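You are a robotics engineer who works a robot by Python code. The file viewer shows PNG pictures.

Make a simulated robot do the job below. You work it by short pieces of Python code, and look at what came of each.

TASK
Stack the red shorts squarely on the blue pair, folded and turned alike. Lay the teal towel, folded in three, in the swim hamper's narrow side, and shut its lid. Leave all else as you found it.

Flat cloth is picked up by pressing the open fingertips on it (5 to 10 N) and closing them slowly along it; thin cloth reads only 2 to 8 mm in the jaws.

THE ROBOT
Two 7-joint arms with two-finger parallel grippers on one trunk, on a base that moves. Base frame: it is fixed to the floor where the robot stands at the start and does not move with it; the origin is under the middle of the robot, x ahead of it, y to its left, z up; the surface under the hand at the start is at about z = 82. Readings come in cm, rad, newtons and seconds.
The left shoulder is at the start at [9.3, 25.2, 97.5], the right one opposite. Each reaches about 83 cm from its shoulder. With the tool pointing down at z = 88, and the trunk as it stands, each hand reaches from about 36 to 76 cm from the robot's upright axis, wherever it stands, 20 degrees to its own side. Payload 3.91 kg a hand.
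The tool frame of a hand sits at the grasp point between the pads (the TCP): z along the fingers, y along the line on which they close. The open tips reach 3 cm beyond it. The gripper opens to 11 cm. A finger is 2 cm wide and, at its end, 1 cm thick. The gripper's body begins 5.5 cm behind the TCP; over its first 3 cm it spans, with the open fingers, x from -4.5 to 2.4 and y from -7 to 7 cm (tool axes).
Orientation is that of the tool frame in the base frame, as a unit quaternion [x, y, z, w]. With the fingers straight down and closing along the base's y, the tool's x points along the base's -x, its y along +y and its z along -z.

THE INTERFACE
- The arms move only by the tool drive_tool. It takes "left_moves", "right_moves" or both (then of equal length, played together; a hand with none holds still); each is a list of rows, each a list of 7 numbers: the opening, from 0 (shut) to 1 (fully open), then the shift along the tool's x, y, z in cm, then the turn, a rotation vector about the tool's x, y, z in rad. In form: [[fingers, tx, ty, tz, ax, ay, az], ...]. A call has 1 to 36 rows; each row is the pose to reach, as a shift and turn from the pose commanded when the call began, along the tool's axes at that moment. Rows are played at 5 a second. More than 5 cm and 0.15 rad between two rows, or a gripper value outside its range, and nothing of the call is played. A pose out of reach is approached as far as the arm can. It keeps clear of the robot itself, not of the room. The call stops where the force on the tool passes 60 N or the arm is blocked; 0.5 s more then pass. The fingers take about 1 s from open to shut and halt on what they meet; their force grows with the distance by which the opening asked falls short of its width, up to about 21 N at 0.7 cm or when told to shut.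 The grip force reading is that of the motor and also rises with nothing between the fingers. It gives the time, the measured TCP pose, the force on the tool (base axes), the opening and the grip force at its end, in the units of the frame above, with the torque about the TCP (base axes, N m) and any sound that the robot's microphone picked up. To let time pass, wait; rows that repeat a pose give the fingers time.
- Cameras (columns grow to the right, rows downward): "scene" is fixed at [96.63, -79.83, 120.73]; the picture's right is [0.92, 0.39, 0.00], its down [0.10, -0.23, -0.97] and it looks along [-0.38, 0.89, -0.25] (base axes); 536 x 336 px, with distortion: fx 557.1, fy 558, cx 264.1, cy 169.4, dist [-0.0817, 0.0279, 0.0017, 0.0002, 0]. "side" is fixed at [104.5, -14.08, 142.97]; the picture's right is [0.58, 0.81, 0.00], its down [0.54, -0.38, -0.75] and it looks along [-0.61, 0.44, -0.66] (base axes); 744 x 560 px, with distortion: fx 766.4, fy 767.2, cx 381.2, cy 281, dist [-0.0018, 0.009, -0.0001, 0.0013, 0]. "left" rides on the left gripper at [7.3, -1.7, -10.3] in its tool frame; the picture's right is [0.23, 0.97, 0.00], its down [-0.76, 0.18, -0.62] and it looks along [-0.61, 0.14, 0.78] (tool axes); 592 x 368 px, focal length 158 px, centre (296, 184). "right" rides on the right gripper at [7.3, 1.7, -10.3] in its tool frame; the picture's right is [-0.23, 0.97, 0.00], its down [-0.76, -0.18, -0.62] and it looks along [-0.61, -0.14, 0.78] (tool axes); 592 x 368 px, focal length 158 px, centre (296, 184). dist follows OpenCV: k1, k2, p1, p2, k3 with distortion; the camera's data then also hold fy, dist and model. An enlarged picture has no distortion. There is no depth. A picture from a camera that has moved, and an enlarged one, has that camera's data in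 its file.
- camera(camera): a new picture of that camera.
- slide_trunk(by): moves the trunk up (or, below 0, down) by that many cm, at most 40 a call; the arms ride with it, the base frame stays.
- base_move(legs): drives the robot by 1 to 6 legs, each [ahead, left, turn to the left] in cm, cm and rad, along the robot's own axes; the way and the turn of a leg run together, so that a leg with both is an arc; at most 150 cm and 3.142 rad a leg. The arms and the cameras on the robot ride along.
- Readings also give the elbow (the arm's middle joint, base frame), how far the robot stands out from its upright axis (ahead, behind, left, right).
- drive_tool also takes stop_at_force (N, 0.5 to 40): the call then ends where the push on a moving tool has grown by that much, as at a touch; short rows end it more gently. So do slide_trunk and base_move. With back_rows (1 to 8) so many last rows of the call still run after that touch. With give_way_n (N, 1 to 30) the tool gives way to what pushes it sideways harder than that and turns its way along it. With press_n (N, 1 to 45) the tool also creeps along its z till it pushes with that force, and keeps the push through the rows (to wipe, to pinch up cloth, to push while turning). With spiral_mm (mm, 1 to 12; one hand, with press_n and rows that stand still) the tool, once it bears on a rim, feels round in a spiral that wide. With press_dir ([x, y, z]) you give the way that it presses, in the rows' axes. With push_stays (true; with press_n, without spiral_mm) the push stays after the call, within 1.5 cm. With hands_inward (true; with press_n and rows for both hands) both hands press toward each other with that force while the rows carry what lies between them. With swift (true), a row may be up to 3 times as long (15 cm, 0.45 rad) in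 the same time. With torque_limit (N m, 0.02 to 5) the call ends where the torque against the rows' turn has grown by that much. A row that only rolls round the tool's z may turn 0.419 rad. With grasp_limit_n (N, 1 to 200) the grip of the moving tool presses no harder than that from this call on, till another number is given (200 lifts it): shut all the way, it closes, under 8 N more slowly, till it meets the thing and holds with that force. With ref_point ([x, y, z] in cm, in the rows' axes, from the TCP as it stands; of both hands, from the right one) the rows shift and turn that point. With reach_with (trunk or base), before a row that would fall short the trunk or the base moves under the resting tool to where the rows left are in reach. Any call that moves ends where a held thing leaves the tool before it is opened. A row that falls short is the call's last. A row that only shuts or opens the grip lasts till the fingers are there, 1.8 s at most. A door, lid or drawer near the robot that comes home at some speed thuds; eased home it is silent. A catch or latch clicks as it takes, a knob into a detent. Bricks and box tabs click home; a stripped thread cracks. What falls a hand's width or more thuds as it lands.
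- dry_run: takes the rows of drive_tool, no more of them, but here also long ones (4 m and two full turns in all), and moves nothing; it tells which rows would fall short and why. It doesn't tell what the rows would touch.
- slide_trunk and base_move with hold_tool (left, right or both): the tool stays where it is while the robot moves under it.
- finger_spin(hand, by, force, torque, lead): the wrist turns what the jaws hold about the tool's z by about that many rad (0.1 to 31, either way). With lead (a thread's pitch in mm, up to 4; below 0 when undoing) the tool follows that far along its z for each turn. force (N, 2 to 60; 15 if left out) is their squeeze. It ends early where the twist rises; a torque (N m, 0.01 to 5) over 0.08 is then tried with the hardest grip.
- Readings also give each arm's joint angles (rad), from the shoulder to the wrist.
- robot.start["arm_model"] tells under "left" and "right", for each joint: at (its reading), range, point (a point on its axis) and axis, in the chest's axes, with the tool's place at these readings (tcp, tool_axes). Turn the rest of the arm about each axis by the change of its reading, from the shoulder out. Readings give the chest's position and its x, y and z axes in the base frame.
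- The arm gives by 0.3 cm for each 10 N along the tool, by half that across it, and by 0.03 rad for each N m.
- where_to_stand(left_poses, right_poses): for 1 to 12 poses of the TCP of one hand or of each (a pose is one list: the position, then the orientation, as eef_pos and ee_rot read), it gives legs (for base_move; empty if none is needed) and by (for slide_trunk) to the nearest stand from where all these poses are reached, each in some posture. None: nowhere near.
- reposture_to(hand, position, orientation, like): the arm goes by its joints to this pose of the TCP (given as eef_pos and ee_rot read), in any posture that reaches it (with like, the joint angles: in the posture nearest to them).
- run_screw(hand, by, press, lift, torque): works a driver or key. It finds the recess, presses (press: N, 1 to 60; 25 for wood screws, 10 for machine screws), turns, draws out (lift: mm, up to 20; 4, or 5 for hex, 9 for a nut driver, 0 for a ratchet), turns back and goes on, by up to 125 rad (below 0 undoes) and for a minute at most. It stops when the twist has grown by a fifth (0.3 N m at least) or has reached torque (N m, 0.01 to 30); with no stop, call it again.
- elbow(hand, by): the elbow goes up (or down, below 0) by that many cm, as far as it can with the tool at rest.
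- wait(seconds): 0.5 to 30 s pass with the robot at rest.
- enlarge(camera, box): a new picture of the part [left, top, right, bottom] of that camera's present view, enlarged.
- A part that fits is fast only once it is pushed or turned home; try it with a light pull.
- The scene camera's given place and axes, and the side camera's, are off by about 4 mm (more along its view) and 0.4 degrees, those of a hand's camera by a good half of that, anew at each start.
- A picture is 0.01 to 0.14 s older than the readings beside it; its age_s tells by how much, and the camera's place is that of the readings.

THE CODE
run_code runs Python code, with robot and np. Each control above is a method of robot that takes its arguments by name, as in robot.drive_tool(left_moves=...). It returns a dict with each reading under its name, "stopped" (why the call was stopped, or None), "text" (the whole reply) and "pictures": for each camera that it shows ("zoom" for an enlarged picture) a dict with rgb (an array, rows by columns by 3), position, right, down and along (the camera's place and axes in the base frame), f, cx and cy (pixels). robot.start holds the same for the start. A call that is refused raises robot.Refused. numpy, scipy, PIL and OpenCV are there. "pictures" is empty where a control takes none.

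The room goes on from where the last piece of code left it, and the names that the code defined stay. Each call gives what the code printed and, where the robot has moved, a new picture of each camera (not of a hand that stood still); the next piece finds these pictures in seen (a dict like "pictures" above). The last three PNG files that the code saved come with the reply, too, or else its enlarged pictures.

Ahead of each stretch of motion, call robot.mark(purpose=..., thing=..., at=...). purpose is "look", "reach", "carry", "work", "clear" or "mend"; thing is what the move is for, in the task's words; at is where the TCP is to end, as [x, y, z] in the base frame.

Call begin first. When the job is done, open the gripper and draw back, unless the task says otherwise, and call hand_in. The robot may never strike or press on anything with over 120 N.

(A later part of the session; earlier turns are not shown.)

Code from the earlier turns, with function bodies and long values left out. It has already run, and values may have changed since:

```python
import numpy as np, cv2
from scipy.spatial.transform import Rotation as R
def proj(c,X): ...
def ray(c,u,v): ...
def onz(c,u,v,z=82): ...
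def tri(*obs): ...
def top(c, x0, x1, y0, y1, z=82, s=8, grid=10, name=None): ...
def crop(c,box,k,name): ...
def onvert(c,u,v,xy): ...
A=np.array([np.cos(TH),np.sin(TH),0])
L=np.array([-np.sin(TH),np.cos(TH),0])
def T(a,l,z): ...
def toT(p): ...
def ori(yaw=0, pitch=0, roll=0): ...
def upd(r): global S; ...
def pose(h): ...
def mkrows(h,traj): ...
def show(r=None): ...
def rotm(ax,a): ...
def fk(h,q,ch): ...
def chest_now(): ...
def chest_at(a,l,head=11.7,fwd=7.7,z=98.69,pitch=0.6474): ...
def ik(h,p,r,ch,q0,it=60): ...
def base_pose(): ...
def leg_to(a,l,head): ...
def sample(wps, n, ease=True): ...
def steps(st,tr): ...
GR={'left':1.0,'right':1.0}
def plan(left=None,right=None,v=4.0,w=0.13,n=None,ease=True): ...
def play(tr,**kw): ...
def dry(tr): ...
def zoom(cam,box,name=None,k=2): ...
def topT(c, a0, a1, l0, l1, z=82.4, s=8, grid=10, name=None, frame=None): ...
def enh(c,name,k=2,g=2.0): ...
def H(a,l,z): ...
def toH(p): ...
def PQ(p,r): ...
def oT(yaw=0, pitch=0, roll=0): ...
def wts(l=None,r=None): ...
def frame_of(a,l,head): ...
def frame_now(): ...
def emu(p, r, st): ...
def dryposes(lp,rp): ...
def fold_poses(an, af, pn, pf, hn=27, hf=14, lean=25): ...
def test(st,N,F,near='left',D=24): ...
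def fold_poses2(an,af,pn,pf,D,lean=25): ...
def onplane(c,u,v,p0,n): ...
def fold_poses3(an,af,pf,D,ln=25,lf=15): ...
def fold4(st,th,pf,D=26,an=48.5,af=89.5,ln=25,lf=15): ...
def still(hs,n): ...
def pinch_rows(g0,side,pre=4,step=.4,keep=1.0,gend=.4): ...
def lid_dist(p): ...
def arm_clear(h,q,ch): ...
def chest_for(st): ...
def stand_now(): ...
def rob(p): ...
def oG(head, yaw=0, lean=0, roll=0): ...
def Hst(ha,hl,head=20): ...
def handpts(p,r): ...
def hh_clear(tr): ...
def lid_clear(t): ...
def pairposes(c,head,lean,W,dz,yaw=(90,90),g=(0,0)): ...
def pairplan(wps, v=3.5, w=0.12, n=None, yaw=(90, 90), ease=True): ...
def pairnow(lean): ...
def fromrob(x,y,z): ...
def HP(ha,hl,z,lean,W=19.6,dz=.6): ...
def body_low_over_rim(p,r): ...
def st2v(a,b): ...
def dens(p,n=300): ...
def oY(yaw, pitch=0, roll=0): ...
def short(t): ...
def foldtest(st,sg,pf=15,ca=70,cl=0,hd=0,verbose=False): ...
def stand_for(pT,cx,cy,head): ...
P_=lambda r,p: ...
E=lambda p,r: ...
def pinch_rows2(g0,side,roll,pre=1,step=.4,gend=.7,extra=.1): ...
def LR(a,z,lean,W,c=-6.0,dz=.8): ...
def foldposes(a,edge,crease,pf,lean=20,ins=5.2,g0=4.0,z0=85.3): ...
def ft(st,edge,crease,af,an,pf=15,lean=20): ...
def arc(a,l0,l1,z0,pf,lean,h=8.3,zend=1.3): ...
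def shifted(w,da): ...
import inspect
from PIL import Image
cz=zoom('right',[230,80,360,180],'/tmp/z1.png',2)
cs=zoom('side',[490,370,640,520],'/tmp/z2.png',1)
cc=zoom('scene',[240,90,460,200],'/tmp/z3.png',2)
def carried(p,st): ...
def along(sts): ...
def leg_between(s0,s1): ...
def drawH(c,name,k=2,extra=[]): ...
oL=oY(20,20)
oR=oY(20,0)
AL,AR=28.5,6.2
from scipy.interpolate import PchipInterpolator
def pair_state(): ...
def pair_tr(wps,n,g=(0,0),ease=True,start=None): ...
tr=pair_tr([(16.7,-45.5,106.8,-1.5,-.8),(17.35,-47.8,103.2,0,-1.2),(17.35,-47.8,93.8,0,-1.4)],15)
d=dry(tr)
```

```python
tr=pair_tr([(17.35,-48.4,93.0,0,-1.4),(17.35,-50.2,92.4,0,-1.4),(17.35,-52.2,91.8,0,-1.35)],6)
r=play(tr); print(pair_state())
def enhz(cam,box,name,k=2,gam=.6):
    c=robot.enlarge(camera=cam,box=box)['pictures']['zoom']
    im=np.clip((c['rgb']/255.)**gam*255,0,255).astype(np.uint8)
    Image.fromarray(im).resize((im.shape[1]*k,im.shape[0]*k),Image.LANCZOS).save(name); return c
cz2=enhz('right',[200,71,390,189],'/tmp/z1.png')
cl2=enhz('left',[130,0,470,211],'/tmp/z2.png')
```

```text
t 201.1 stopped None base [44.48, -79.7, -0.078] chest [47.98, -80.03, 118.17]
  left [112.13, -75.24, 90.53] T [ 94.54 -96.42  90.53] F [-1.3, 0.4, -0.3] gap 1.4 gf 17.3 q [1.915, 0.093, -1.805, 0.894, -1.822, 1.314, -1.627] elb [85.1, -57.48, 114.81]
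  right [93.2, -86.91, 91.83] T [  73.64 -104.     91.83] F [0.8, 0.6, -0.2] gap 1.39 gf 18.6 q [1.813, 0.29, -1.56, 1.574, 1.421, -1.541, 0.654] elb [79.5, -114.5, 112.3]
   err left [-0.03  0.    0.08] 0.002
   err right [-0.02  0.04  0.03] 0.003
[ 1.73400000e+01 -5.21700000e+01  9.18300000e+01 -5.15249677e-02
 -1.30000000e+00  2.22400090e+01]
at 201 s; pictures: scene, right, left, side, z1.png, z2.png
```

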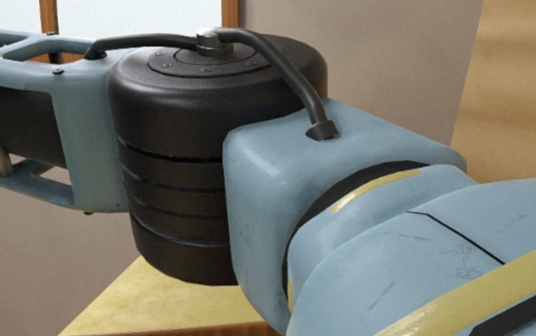

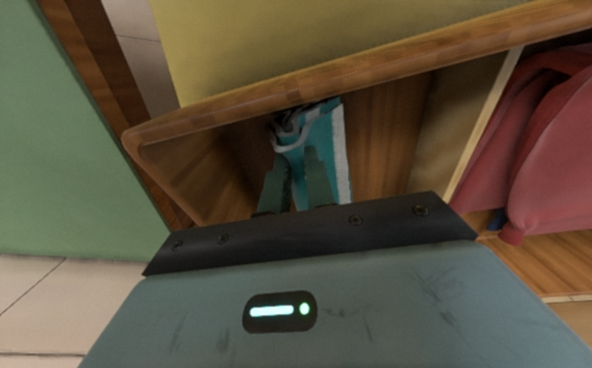

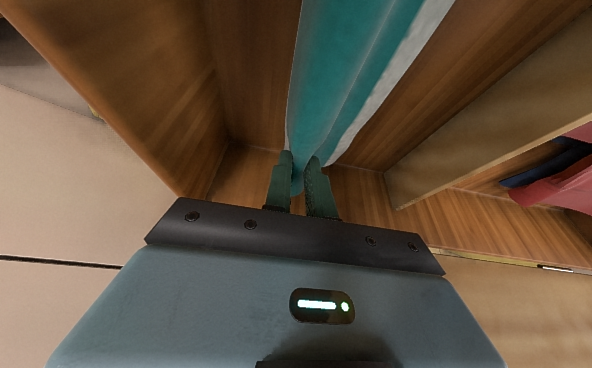

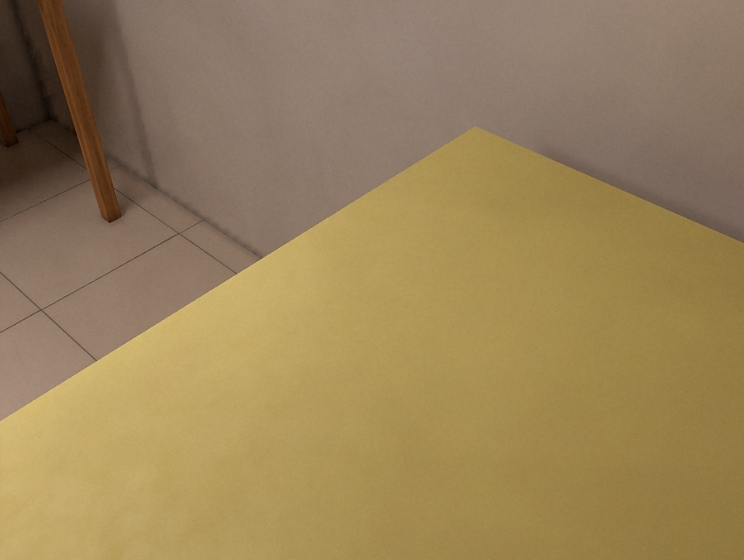

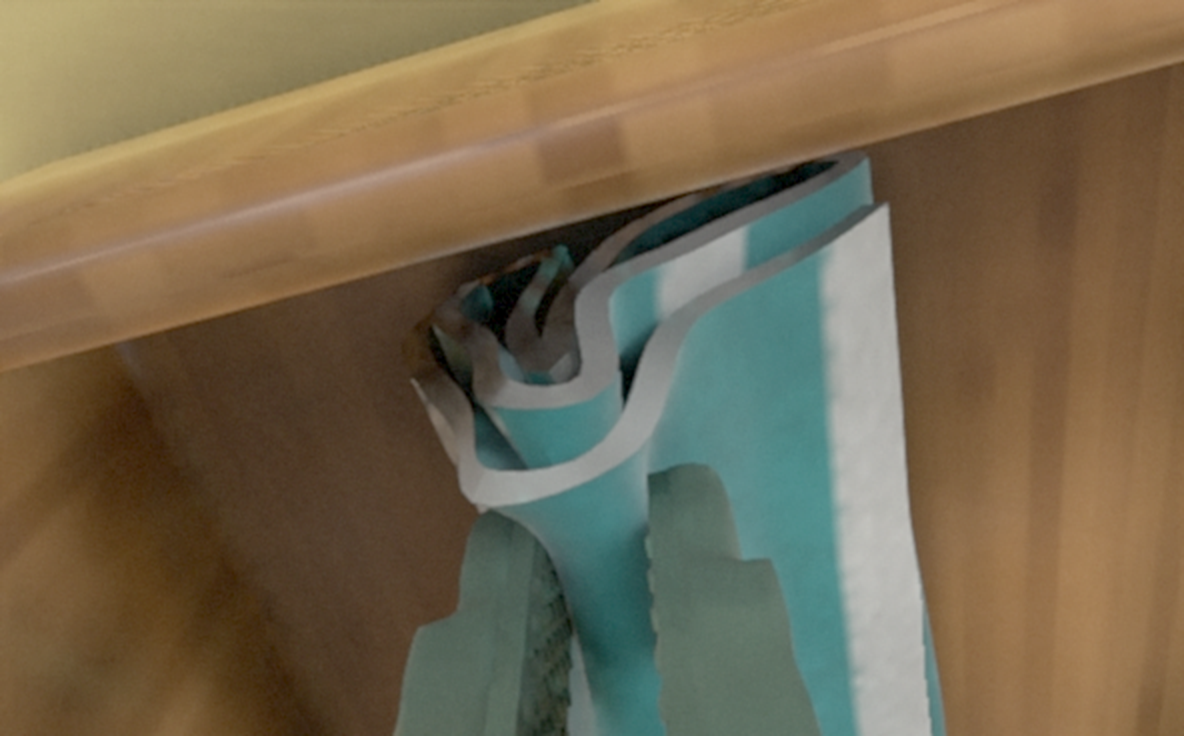

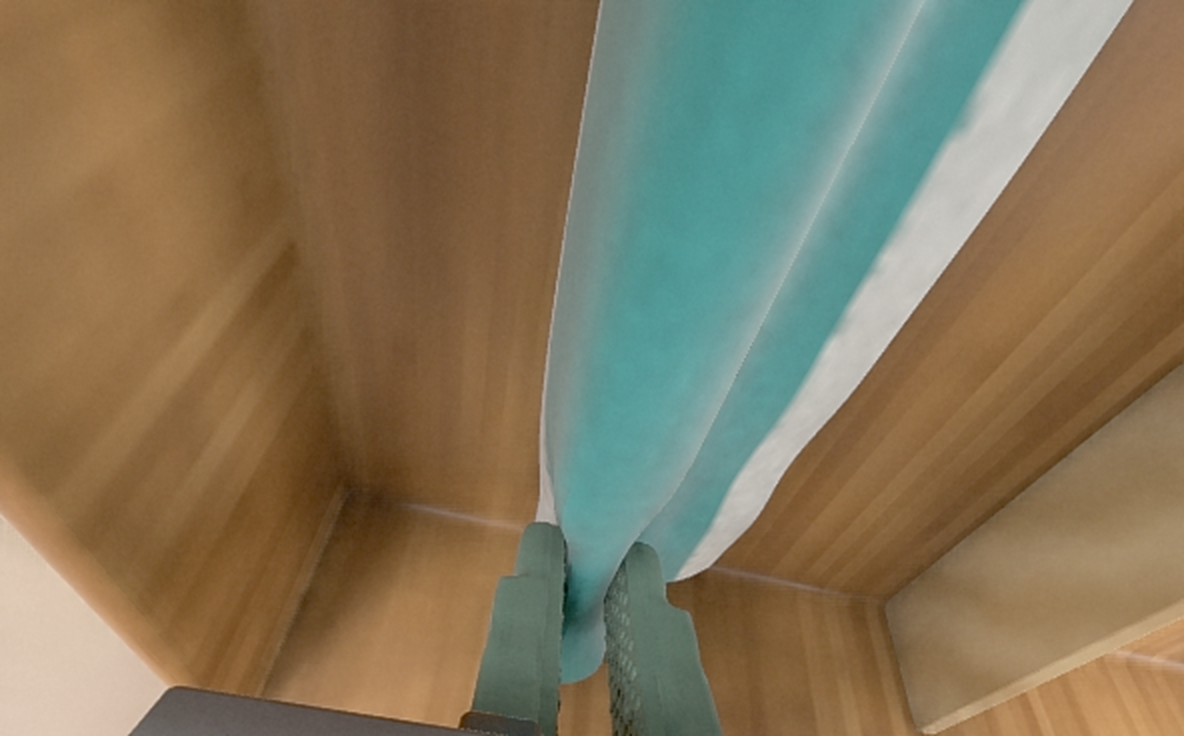

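```python
tr=pair_tr([(17.35,-50.6,91.65,0,-1.25),(17.35,-49.2,91.2,0,-1.2),(17.35,-48.2,90.5,0,-1.15)],6)
r=play(tr); print(pair_state())
cz3=enhz('right',[200,71,390,189],'/tmp/z1.png')
cl3=enhz('left',[130,0,470,211],'/tmp/z2.png')
```

```text
t 202.8 stopped None base [44.48, -79.7, -0.078] chest [48.02, -80.05, 118.07]
  left [110.05, -71.87, 89.34] T [ 93.19 -92.69  89.34] F [-1.5, -0.1, 0.7] gap 1.4 gf 17.0 q [1.925, 0.241, -1.827, 1.126, -1.857, 1.306, -1.532] elb [85.12, -52.61, 114.88]
  right [91.15, -83.6, 90.57] T [  72.3  -100.35   90.57] F [1.1, 0.4, 0.1] gap 1.39 gf 18.7 q [1.801, 0.223, -1.587, 1.593, 1.405, -1.518, 0.744] elb [79.99, -112.4, 111.61]
   err left [-0.   -0.02 -0.01] 0.001
   err right [ 0.02 -0.06  0.07] 0.005
[ 17.335      -48.245       90.57         0.12875434  -1.23
  22.25005618]
at 203 s; pictures: scene, right, left, side, z1.png, z2.png
```

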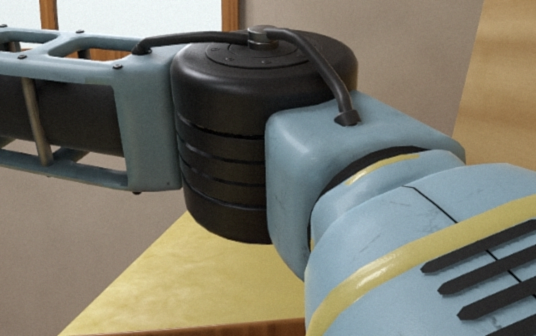

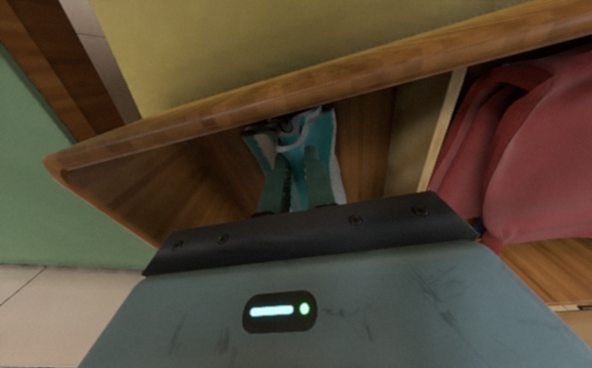

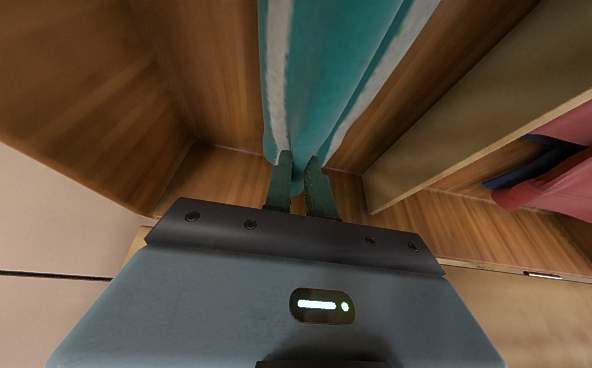

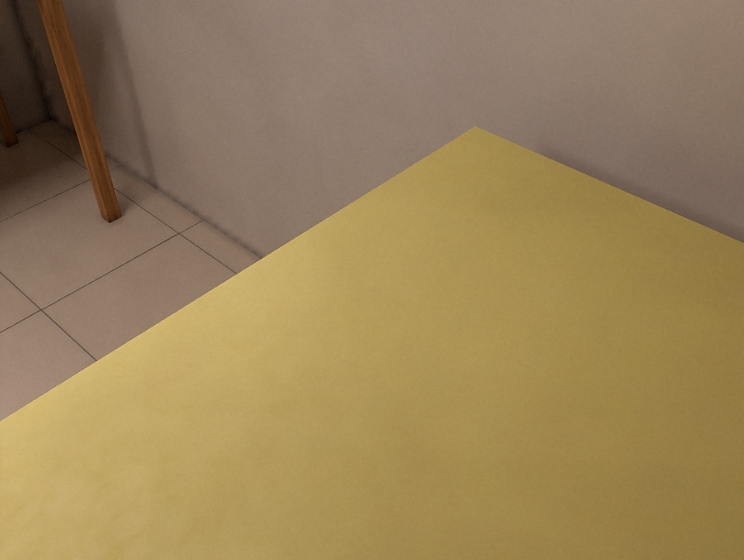

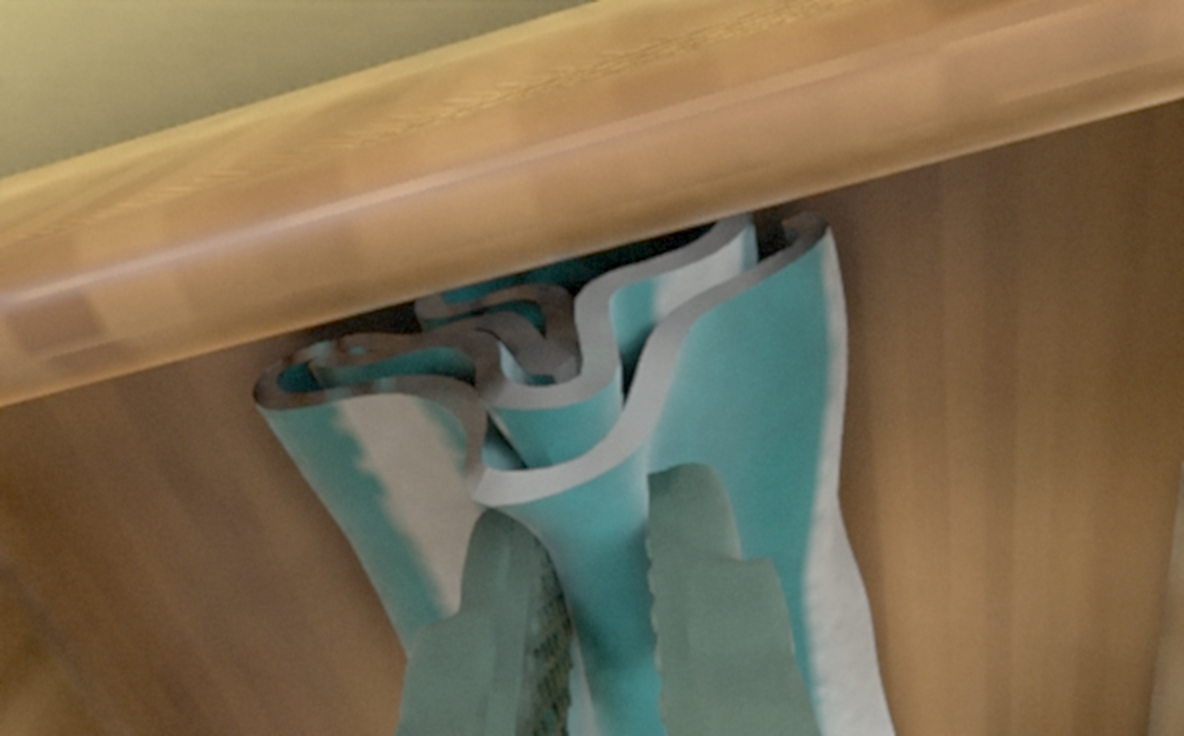

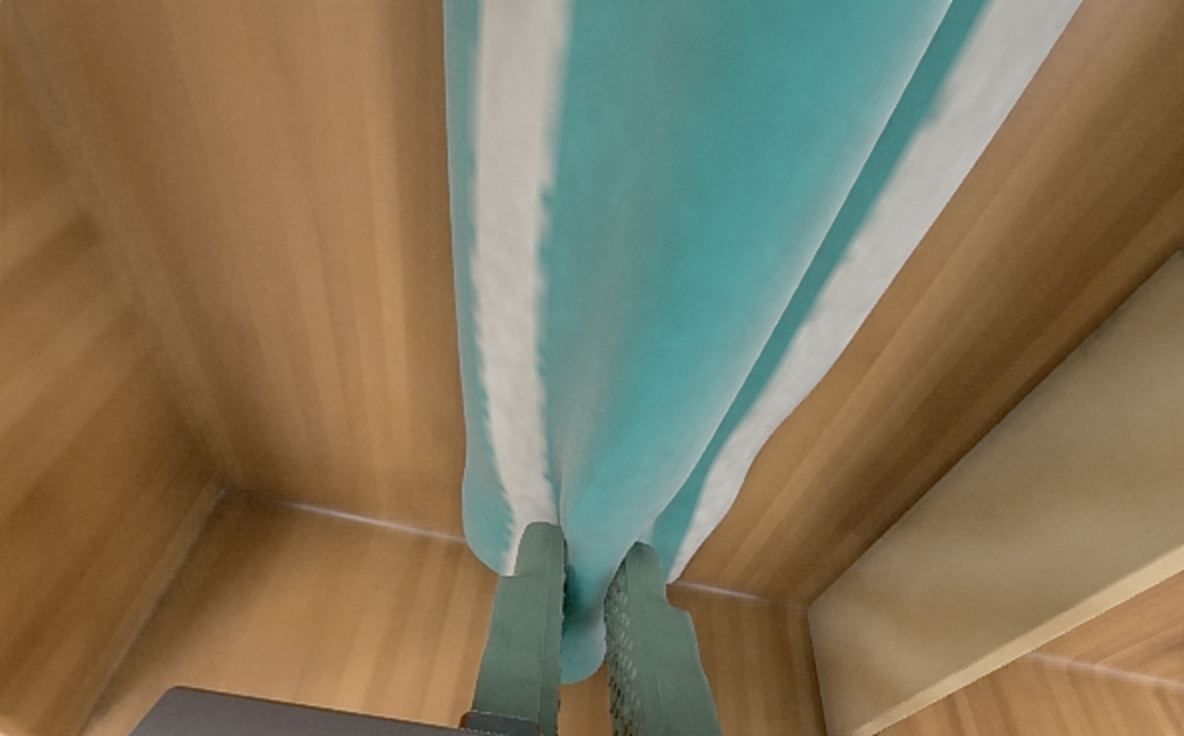

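```python
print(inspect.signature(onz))
for nm,(u,v) in [('right apex',(255,400)),('right bottom',(330,345)),('belly',(418,305)),('left loop',(750,215)),('flap',(830,230)),('crest',(480,500)),('inner crest',(555,375)),('mid crest',(545,400))]:
    print(nm,[toH(onz(cz3,u/2,v/2,z)).round(1).tolist() for z in (83.6,85,86.5,88,90)])
print('before')
for nm,(u,v) in [('right apex',(410,360)),('right inner',(560,250)),('left loop',(868,160)),('flap',(888,205))]:
    print(nm,[toH(onz(cz2,u/2,v/2,z)).round(1).tolist() for z in (83.6,85,86.5)])
print('left cam now')
for nm,(u,v) in [('right edge',(445,10)),('right edge',(460,400)),('right edge',(467,540)),('left edge',(1075,5)),('left edge',(850,350)),('left edge',(735,500)),('left edge',(675,580))]:
    print(nm,[toH(onz(cl3,u/2,v/2,z)).round(1).tolist() for z in (84,85.5)])
print('left cam before')
for nm,(u,v) in [('right edge',(598,10)),('right edge',(545,400)),('left edge',(1130,5)),('left edge',(880,360)),('left edge',(750,520)),('left edge',(700,570))]:
    print(nm,[toH(onz(cl2,u/2,v/2,z)).round(1).tolist() for z in (84,85.5)])
_=enhz('right',[235,90,345,158],'/tmp/z1.png',gam=.5)
```

```text
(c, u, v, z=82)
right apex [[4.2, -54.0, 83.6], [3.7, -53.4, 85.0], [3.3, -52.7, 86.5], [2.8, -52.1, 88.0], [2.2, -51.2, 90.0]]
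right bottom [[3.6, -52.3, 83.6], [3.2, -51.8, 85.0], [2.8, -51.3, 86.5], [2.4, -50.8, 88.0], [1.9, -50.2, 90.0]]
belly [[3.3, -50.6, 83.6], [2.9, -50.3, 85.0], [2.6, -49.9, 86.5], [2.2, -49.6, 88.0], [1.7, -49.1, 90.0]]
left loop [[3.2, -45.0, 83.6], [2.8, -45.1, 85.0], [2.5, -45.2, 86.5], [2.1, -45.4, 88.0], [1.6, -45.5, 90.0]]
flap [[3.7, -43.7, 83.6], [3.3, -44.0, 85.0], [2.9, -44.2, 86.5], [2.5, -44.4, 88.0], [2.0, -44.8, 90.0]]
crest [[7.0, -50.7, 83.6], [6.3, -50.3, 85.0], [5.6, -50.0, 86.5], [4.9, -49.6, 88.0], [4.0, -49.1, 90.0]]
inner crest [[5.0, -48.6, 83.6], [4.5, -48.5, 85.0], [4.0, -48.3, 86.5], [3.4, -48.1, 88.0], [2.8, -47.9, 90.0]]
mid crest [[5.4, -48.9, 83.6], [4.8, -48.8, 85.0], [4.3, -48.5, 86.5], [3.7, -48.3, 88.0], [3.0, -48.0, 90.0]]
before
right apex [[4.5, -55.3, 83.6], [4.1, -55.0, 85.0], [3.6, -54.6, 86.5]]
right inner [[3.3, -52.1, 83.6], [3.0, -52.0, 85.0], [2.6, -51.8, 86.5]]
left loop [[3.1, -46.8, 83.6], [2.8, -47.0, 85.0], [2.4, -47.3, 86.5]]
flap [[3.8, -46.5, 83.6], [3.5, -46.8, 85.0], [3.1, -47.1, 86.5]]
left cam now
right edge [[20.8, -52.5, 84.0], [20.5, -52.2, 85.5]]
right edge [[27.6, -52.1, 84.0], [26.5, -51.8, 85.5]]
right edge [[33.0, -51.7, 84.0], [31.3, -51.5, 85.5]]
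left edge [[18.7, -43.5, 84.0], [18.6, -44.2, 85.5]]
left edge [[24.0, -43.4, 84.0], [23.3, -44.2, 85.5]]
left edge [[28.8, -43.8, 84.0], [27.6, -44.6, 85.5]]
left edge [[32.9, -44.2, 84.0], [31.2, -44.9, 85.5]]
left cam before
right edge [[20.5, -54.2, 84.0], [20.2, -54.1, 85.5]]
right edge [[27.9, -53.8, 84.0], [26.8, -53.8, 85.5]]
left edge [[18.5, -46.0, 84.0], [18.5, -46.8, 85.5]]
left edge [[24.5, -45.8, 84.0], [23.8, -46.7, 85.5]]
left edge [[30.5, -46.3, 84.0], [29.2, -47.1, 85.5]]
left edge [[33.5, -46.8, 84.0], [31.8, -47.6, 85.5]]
at 203 s; pictures: z1.png
```

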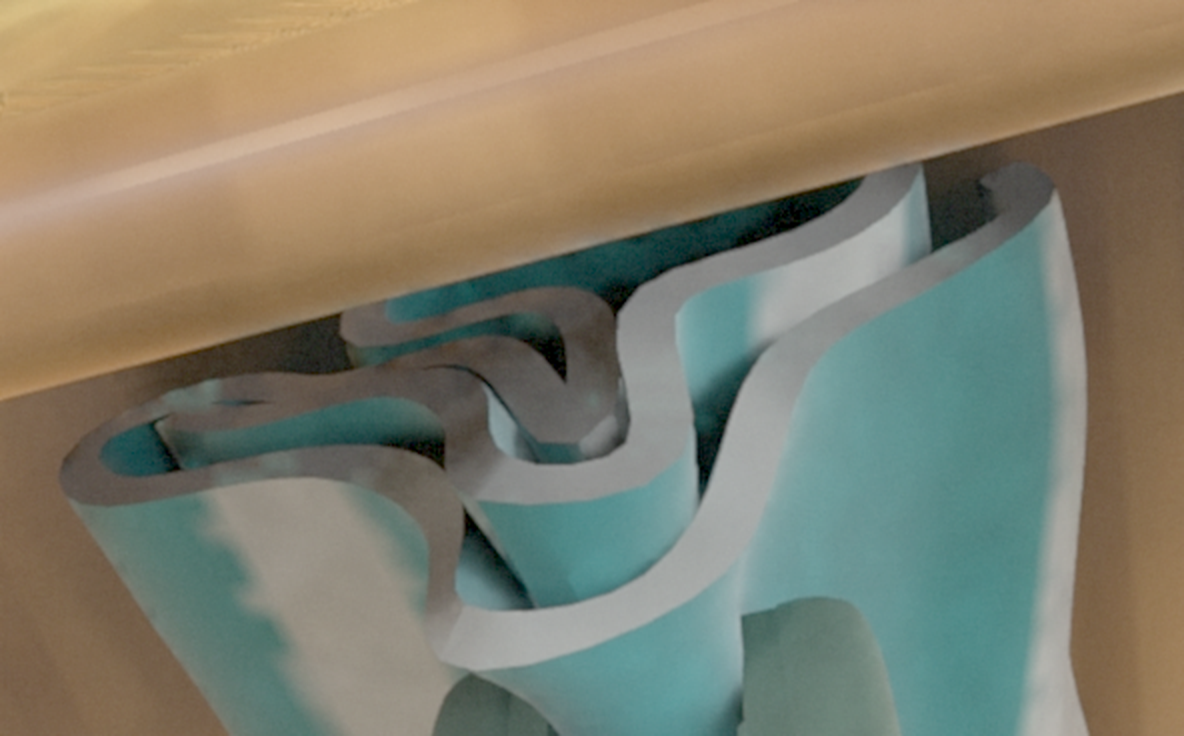

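```python
tr=pair_tr([(17.35,-49.6,90.3,0,-1.1),(17.35,-51.2,89.9,0,-1.05)],5)
r=play(tr); print(pair_state())
cz4=enhz('right',[200,71,390,189],'/tmp/z1.png',gam=.5)
cl4=enhz('left',[130,0,470,211],'/tmp/z2.png')
```

```text
t 204.2 stopped None base [44.48, -79.7, -0.078] chest [48.02, -80.04, 118.06]
  left [111.67, -74.41, 88.87] T [ 94.26 -95.51  88.87] F [-1.7, 0.5, 0.9] gap 1.4 gf 17.0 q [1.897, 0.124, -1.815, 0.937, -1.84, 1.295, -1.604] elb [85.11, -56.52, 114.0]
  right [92.71, -86.02, 89.91] T [  73.34 -103.03   89.91] F [1.2, 0.7, 0.5] gap 1.39 gf 18.6 q [1.794, 0.271, -1.587, 1.571, 1.396, -1.508, 0.672] elb [79.6, -113.9, 111.41]
   err left [ 0.04 -0.01  0.02] 0.003
   err right [0.01 0.07 0.01] 0.005
[ 17.385      -51.19        89.91        -0.20619175  -1.04
  22.23014395]
at 204 s; pictures: scene, right, left, side, z1.png, z2.png
```

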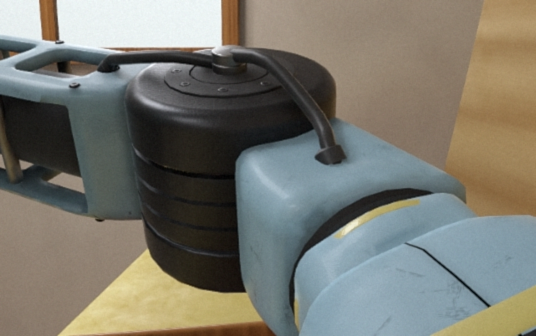

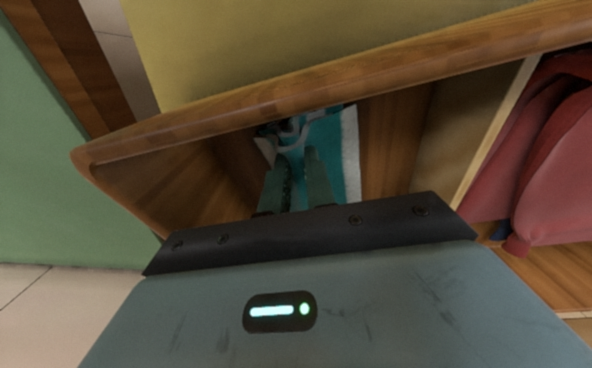

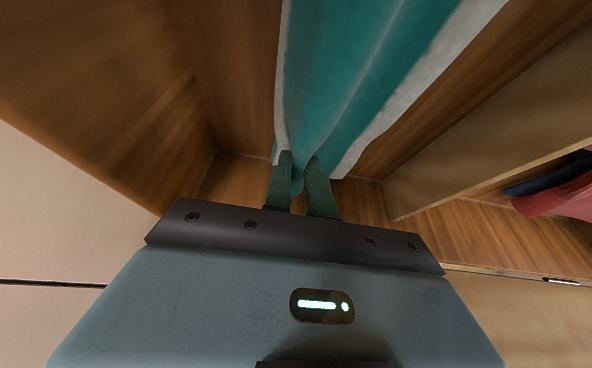

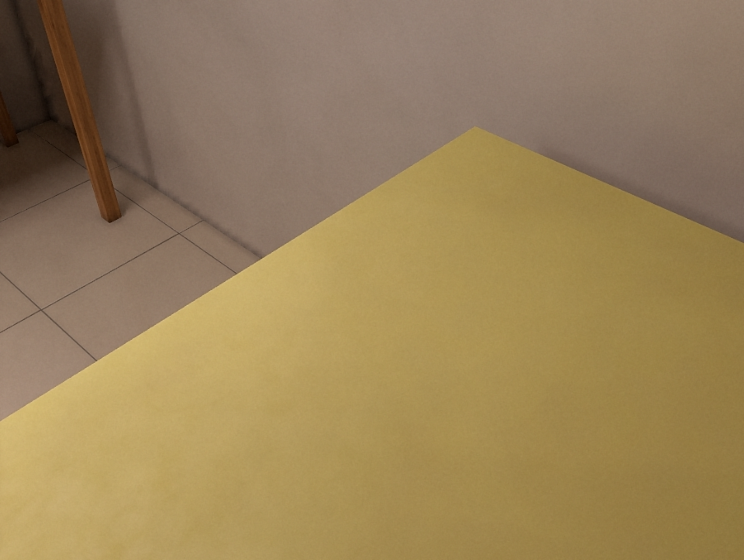

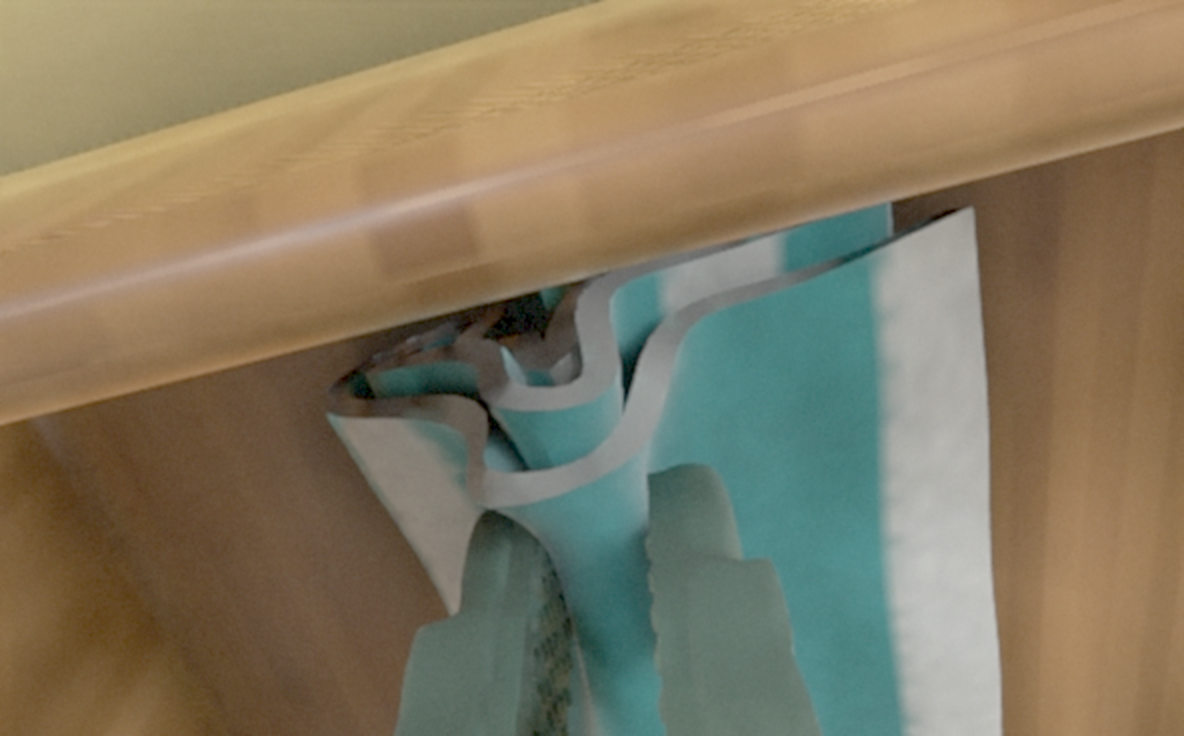

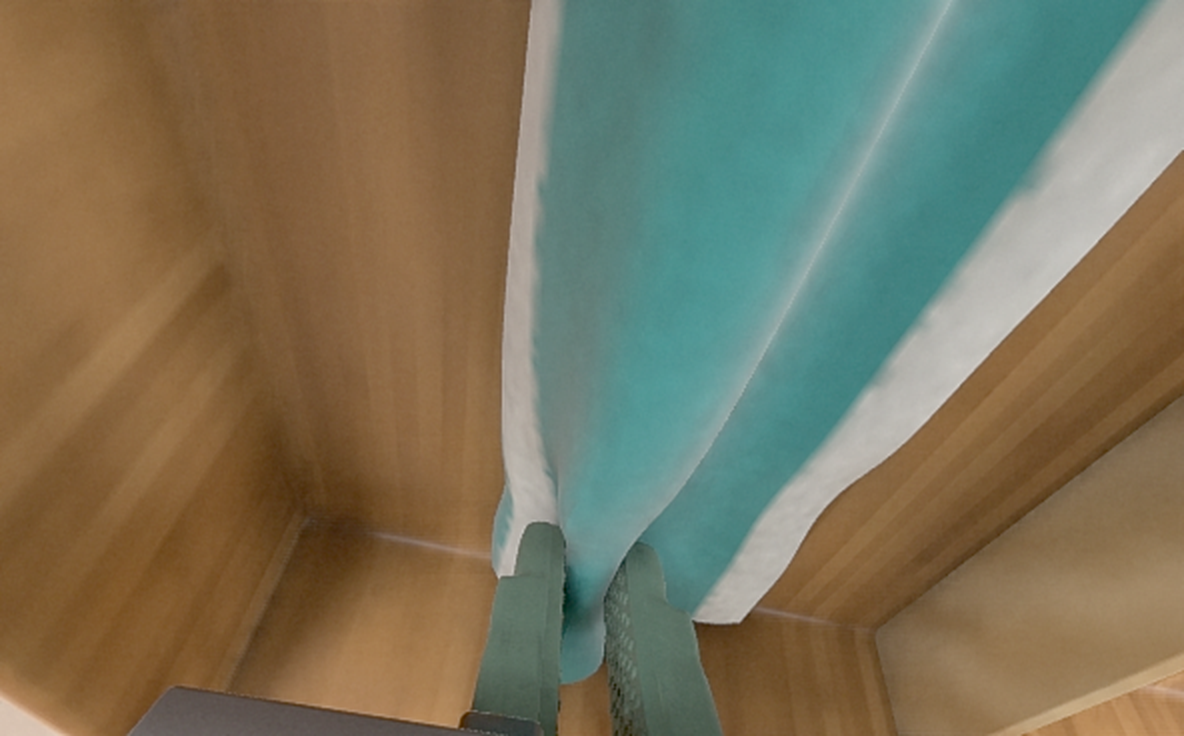

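```python
tr=pair_tr([(17.35,-50.2,89.3,0,-1.0),(17.35,-49.4,88.5,0,-.9)],4)
r=play(tr); print(pair_state())
cz5=enhz('right',[200,71,390,189],'/tmp/z1.png',gam=.5)
cl5=enhz('left',[130,0,470,211],'/tmp/z2.png')
```

```text
t 205.4 stopped None base [44.48, -79.7, -0.078] chest [47.97, -80.03, 118.07]
  left [110.66, -72.89, 87.86] T [ 93.58 -93.82  87.86] F [-1.5, -0.1, 5.1] gap 1.41 gf 16.9 q [1.894, 0.194, -1.829, 1.047, -1.864, 1.278, -1.553] elb [85.08, -54.21, 113.92]
  right [91.72, -84.51, 88.59] T [  72.68 -101.35   88.59] F [1.6, 1.2, 2.6] gap 1.39 gf 18.6 q [1.768, 0.241, -1.597, 1.573, 1.37, -1.491, 0.707] elb [79.7, -112.9, 110.4]
   err left [-0.02 -0.02  0.26] 0.007
   err right [-0.04  0.04  0.09] 0.006
[ 17.33       -49.375       88.59        -0.18049916  -0.73
  22.22011026]
at 205 s; pictures: scene, right, left, side, z1.png, z2.png
```

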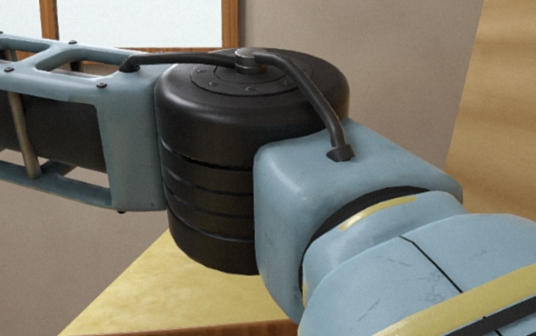

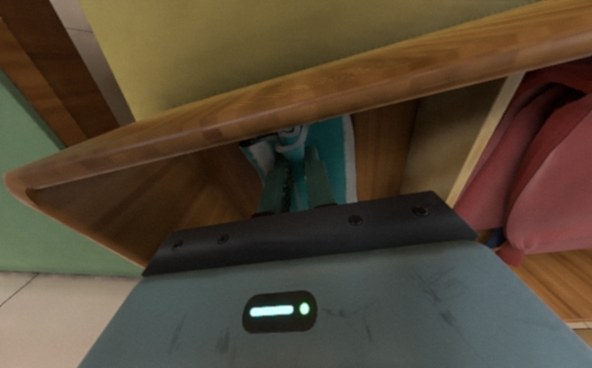

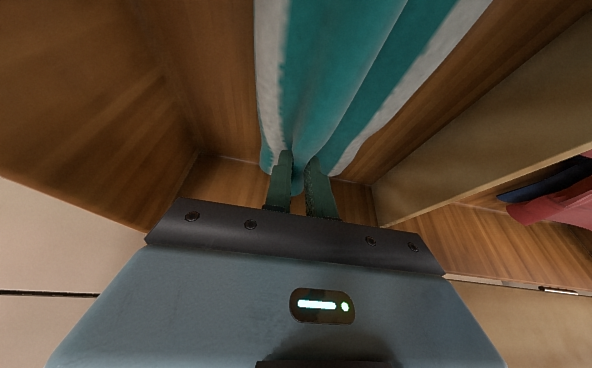

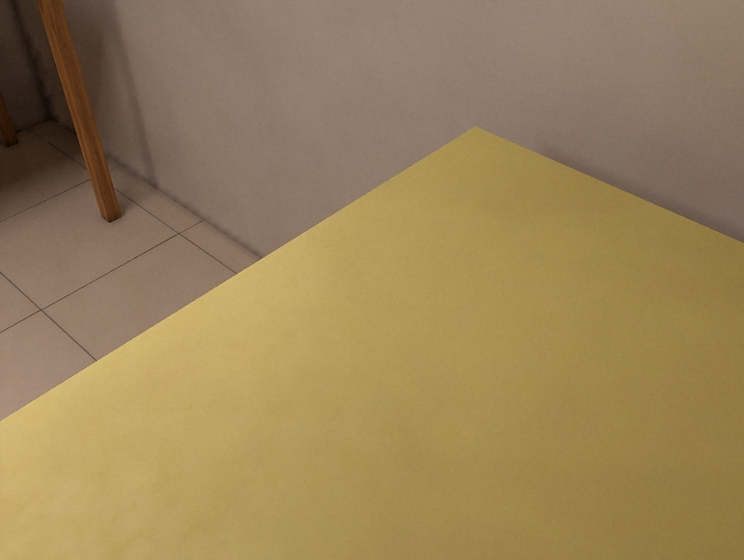

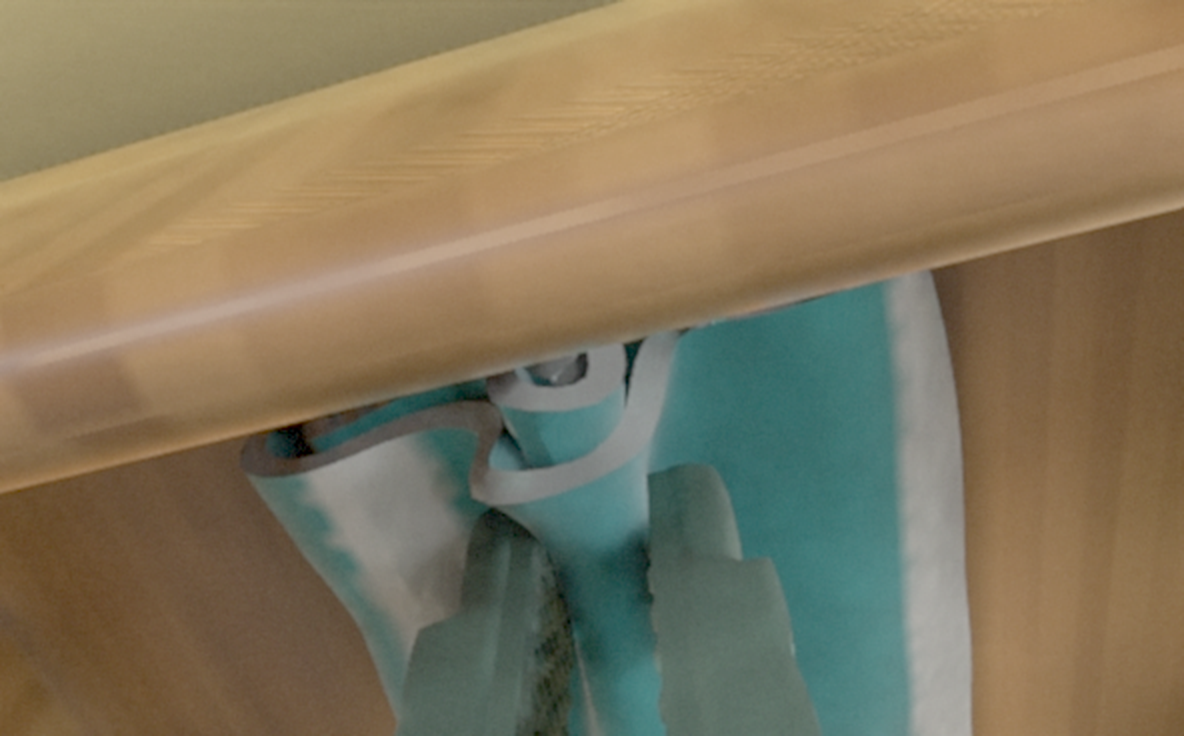

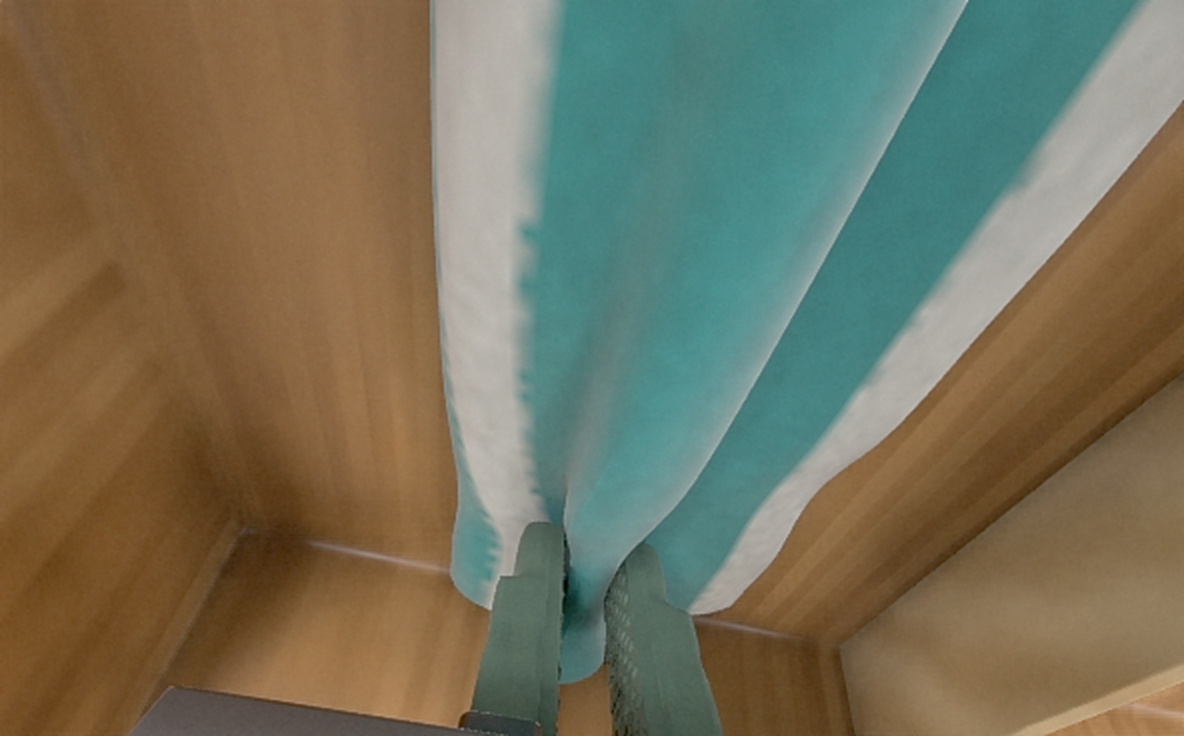

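```python
robot.mark(purpose="work",thing="teal towel (spread it flat in the narrow side)",at=[float(x) for x in H(6.2,-49.4,87.4)])
gs=[.16,.22,.28,.34,.40,.46,.52,.58,.64,.70,.70]
rows=[[g,0,0,0,0,0,0] for g in gs]
r=robot.drive_tool(left_moves=rows,right_moves=rows,press_n=4); upd(r); GR['left']=GR['right']=.70; show(r)
print(r['text'][:500]); print(pair_state())
cz6=enhz('right',[180,60,410,203],'/tmp/z1.png',gam=.5)
cl6=enhz('left',[110,0,510,249],'/tmp/z2.png')
```

```text
t 219.8 stopped None base [44.48, -79.7, -0.078] chest [47.98, -80.02, 118.07]
  left [110.91, -72.64, 86.87] T [ 93.88 -93.62  86.87] F [-1.5, 0.9, 1.7] gap 7.71 gf 0.0 q [1.876, 0.183, -1.833, 1.016, -1.869, 1.264, -1.566] elb [85.01, -54.5, 113.31]
  right [91.67, -84.5, 87.89] T [  72.63 -101.33   87.89] F [0.0, 1.3, 3.6] gap 7.62 gf 0.2 q [1.756, 0.237, -1.602, 1.567, 1.356, -1.487, 0.714] elb [79.61, -112.8, 109.99]
t: 219.8
left_eef_pos: [110.91, -72.64, 86.87]
left_ee_rot: [-0.268, 0.948, 0.046, 0.167]
left_wrist_force: [-1.5, 0.9, 1.7]
left_mean force: [-1.61, 0.35, 2.65]
left_moment: [-0.15, -0.06, -0.07]
left_finger_gap: 7.71
left_grip_force: 0.0
left_joint angles: [1.876, 0.183, -1.833, 1.016, -1.869, 1.264, -1.566]
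left_elbow: [85.01, -54.5, 113.31]
right_eef_pos: [91.67, -84.5, 87.89]
right_ee_rot: [-0.27, 0.963, -0.001, 0.001]
right_wrist_force: [0.0, 1.3, 3.6]
right_mean force: [0.48, 1.5, 3.29]
r
[ 1.74850000e+01 -4.93150000e+01  8.78900000e+01 -2.53409004e-02
 -1.02000000e+00  2.26100022e+01]
at 220 s; pictures: scene, right, left, side, z1.png, z2.png
```

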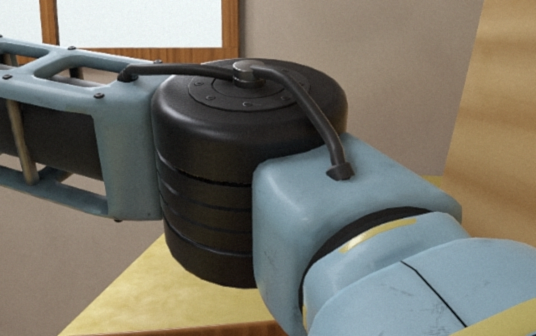

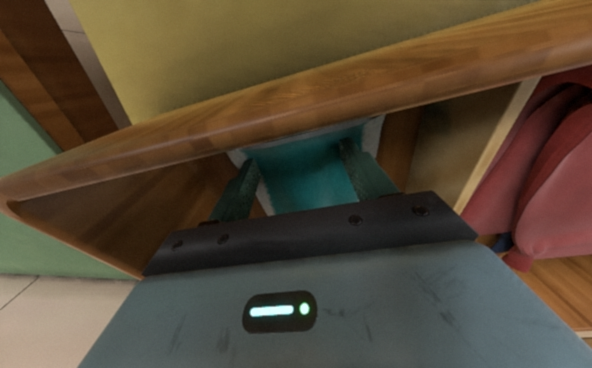

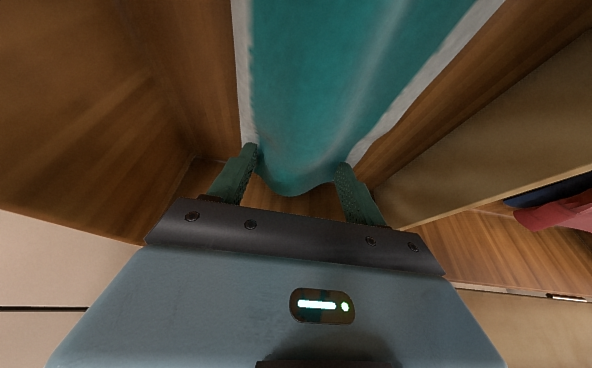

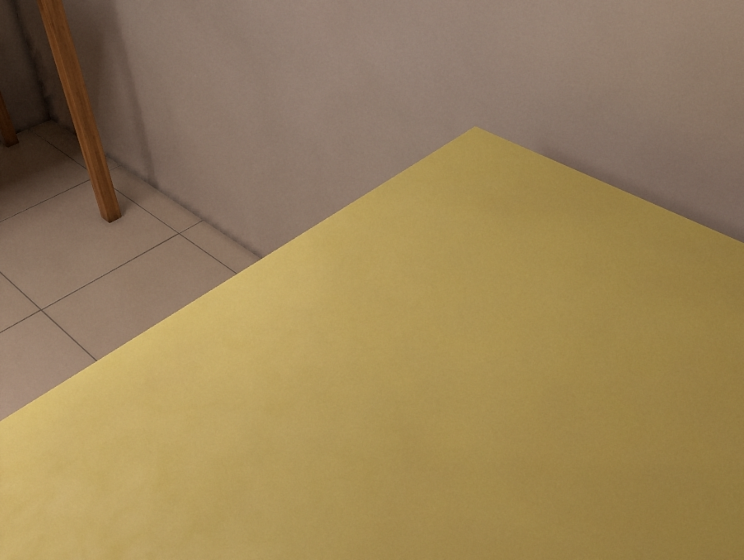

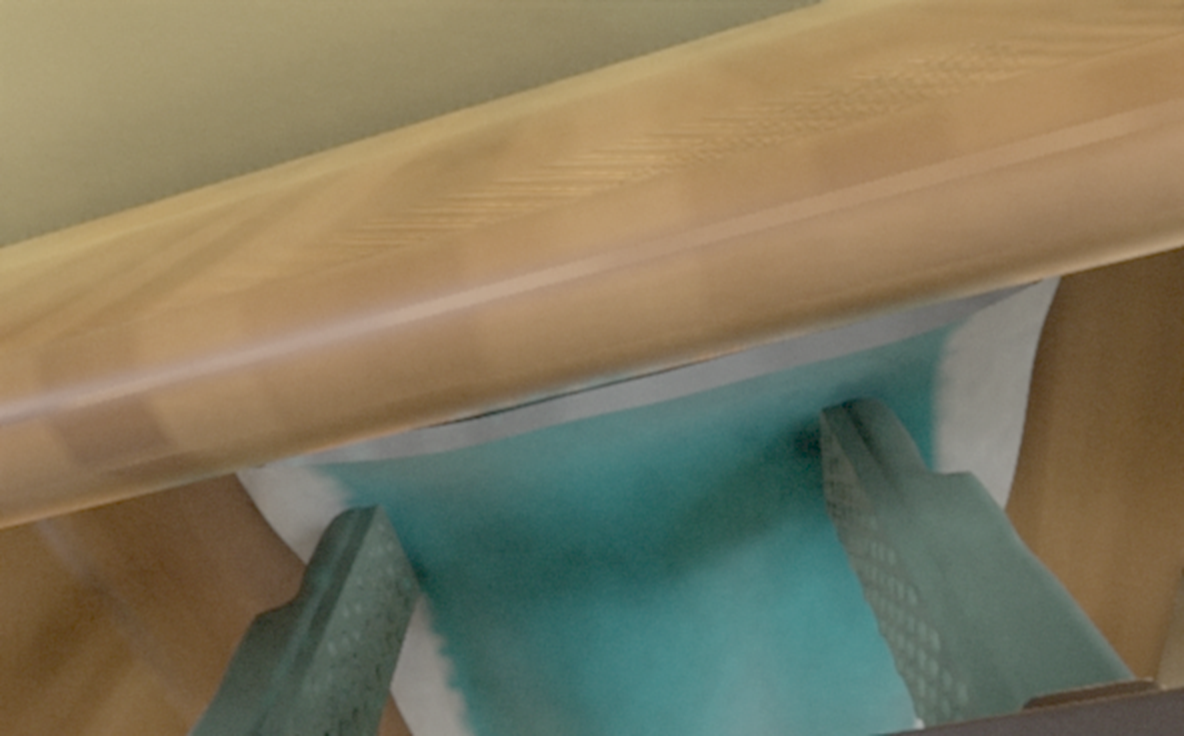

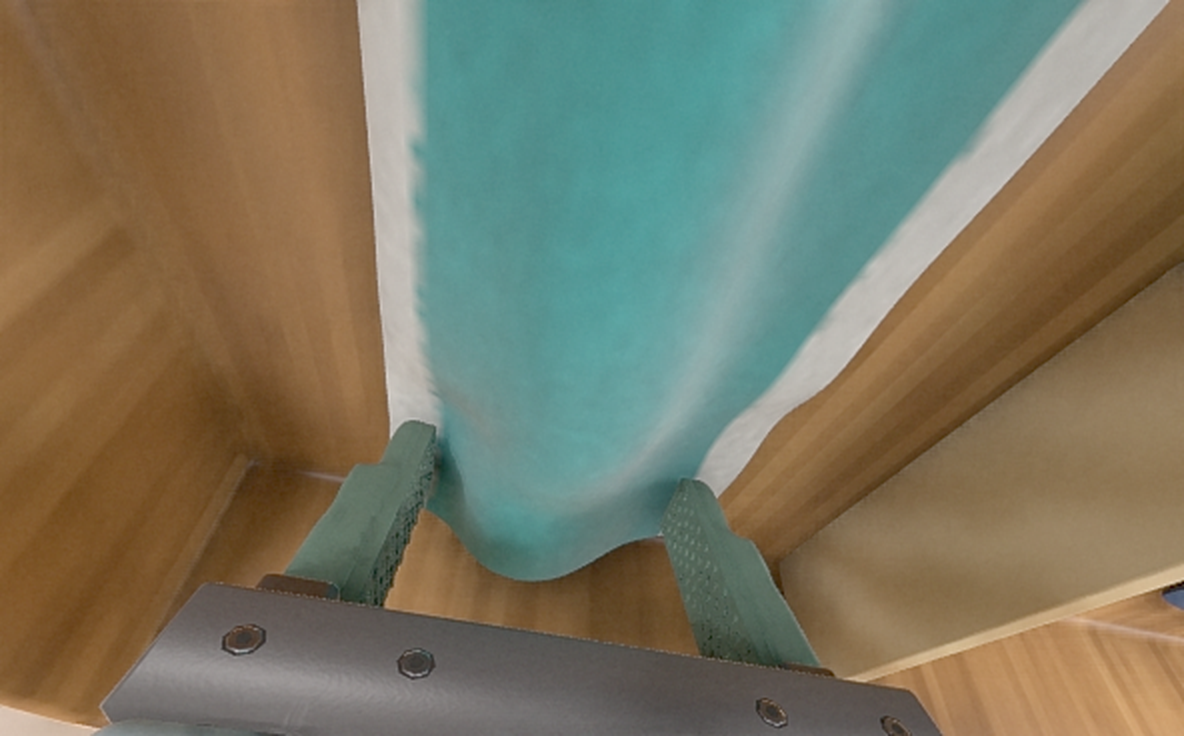

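```python
robot.mark(purpose="clear",thing="teal towel",at=[float(x) for x in H(6.2,-47.5,96)])
pl,rl=pose('left'); pr,rr=pose('right')
tr=plan(left=[(pl+[0,0,3.5],rl,.7),(H(28.0,-47.5,95.2),oL,.6)],right=[(pr+[0,0,3.5],rr,.7),(H(6.6,-47.5,96),oR,.6)],v=2.2)
r=play(tr)
cz7=enhz('right',[170,50,420,205],'/tmp/z1.png',gam=.5)
cl7=enhz('left',[110,0,510,249],'/tmp/z2.png')
```

```text
t 221.2 stopped None base [44.48, -79.7, -0.078] chest [47.99, -80.04, 118.13]
  left [109.3, -71.48, 95.21] T [ 92.53 -92.16  95.21] F [-0.5, 0.9, -0.1] gap 6.62 gf 0.0 q [2.016, 0.293, -1.789, 1.236, -1.82, 1.396, -1.515] elb [85.0, -50.89, 118.2]
  right [91.1, -82.84, 95.97] T [ 72.41 -99.59  95.97] F [0.0, 0.3, -0.4] gap 6.61 gf 0.1 q [1.869, 0.204, -1.517, 1.604, 1.471, -1.609, 0.761] elb [80.5, -111.81, 114.1]
   err left [0.02 0.02 0.01] 0.005
   err right [ 0.02 -0.09 -0.03] 0.003
at 221 s; pictures: scene, right, left, side, z1.png, z2.png
```

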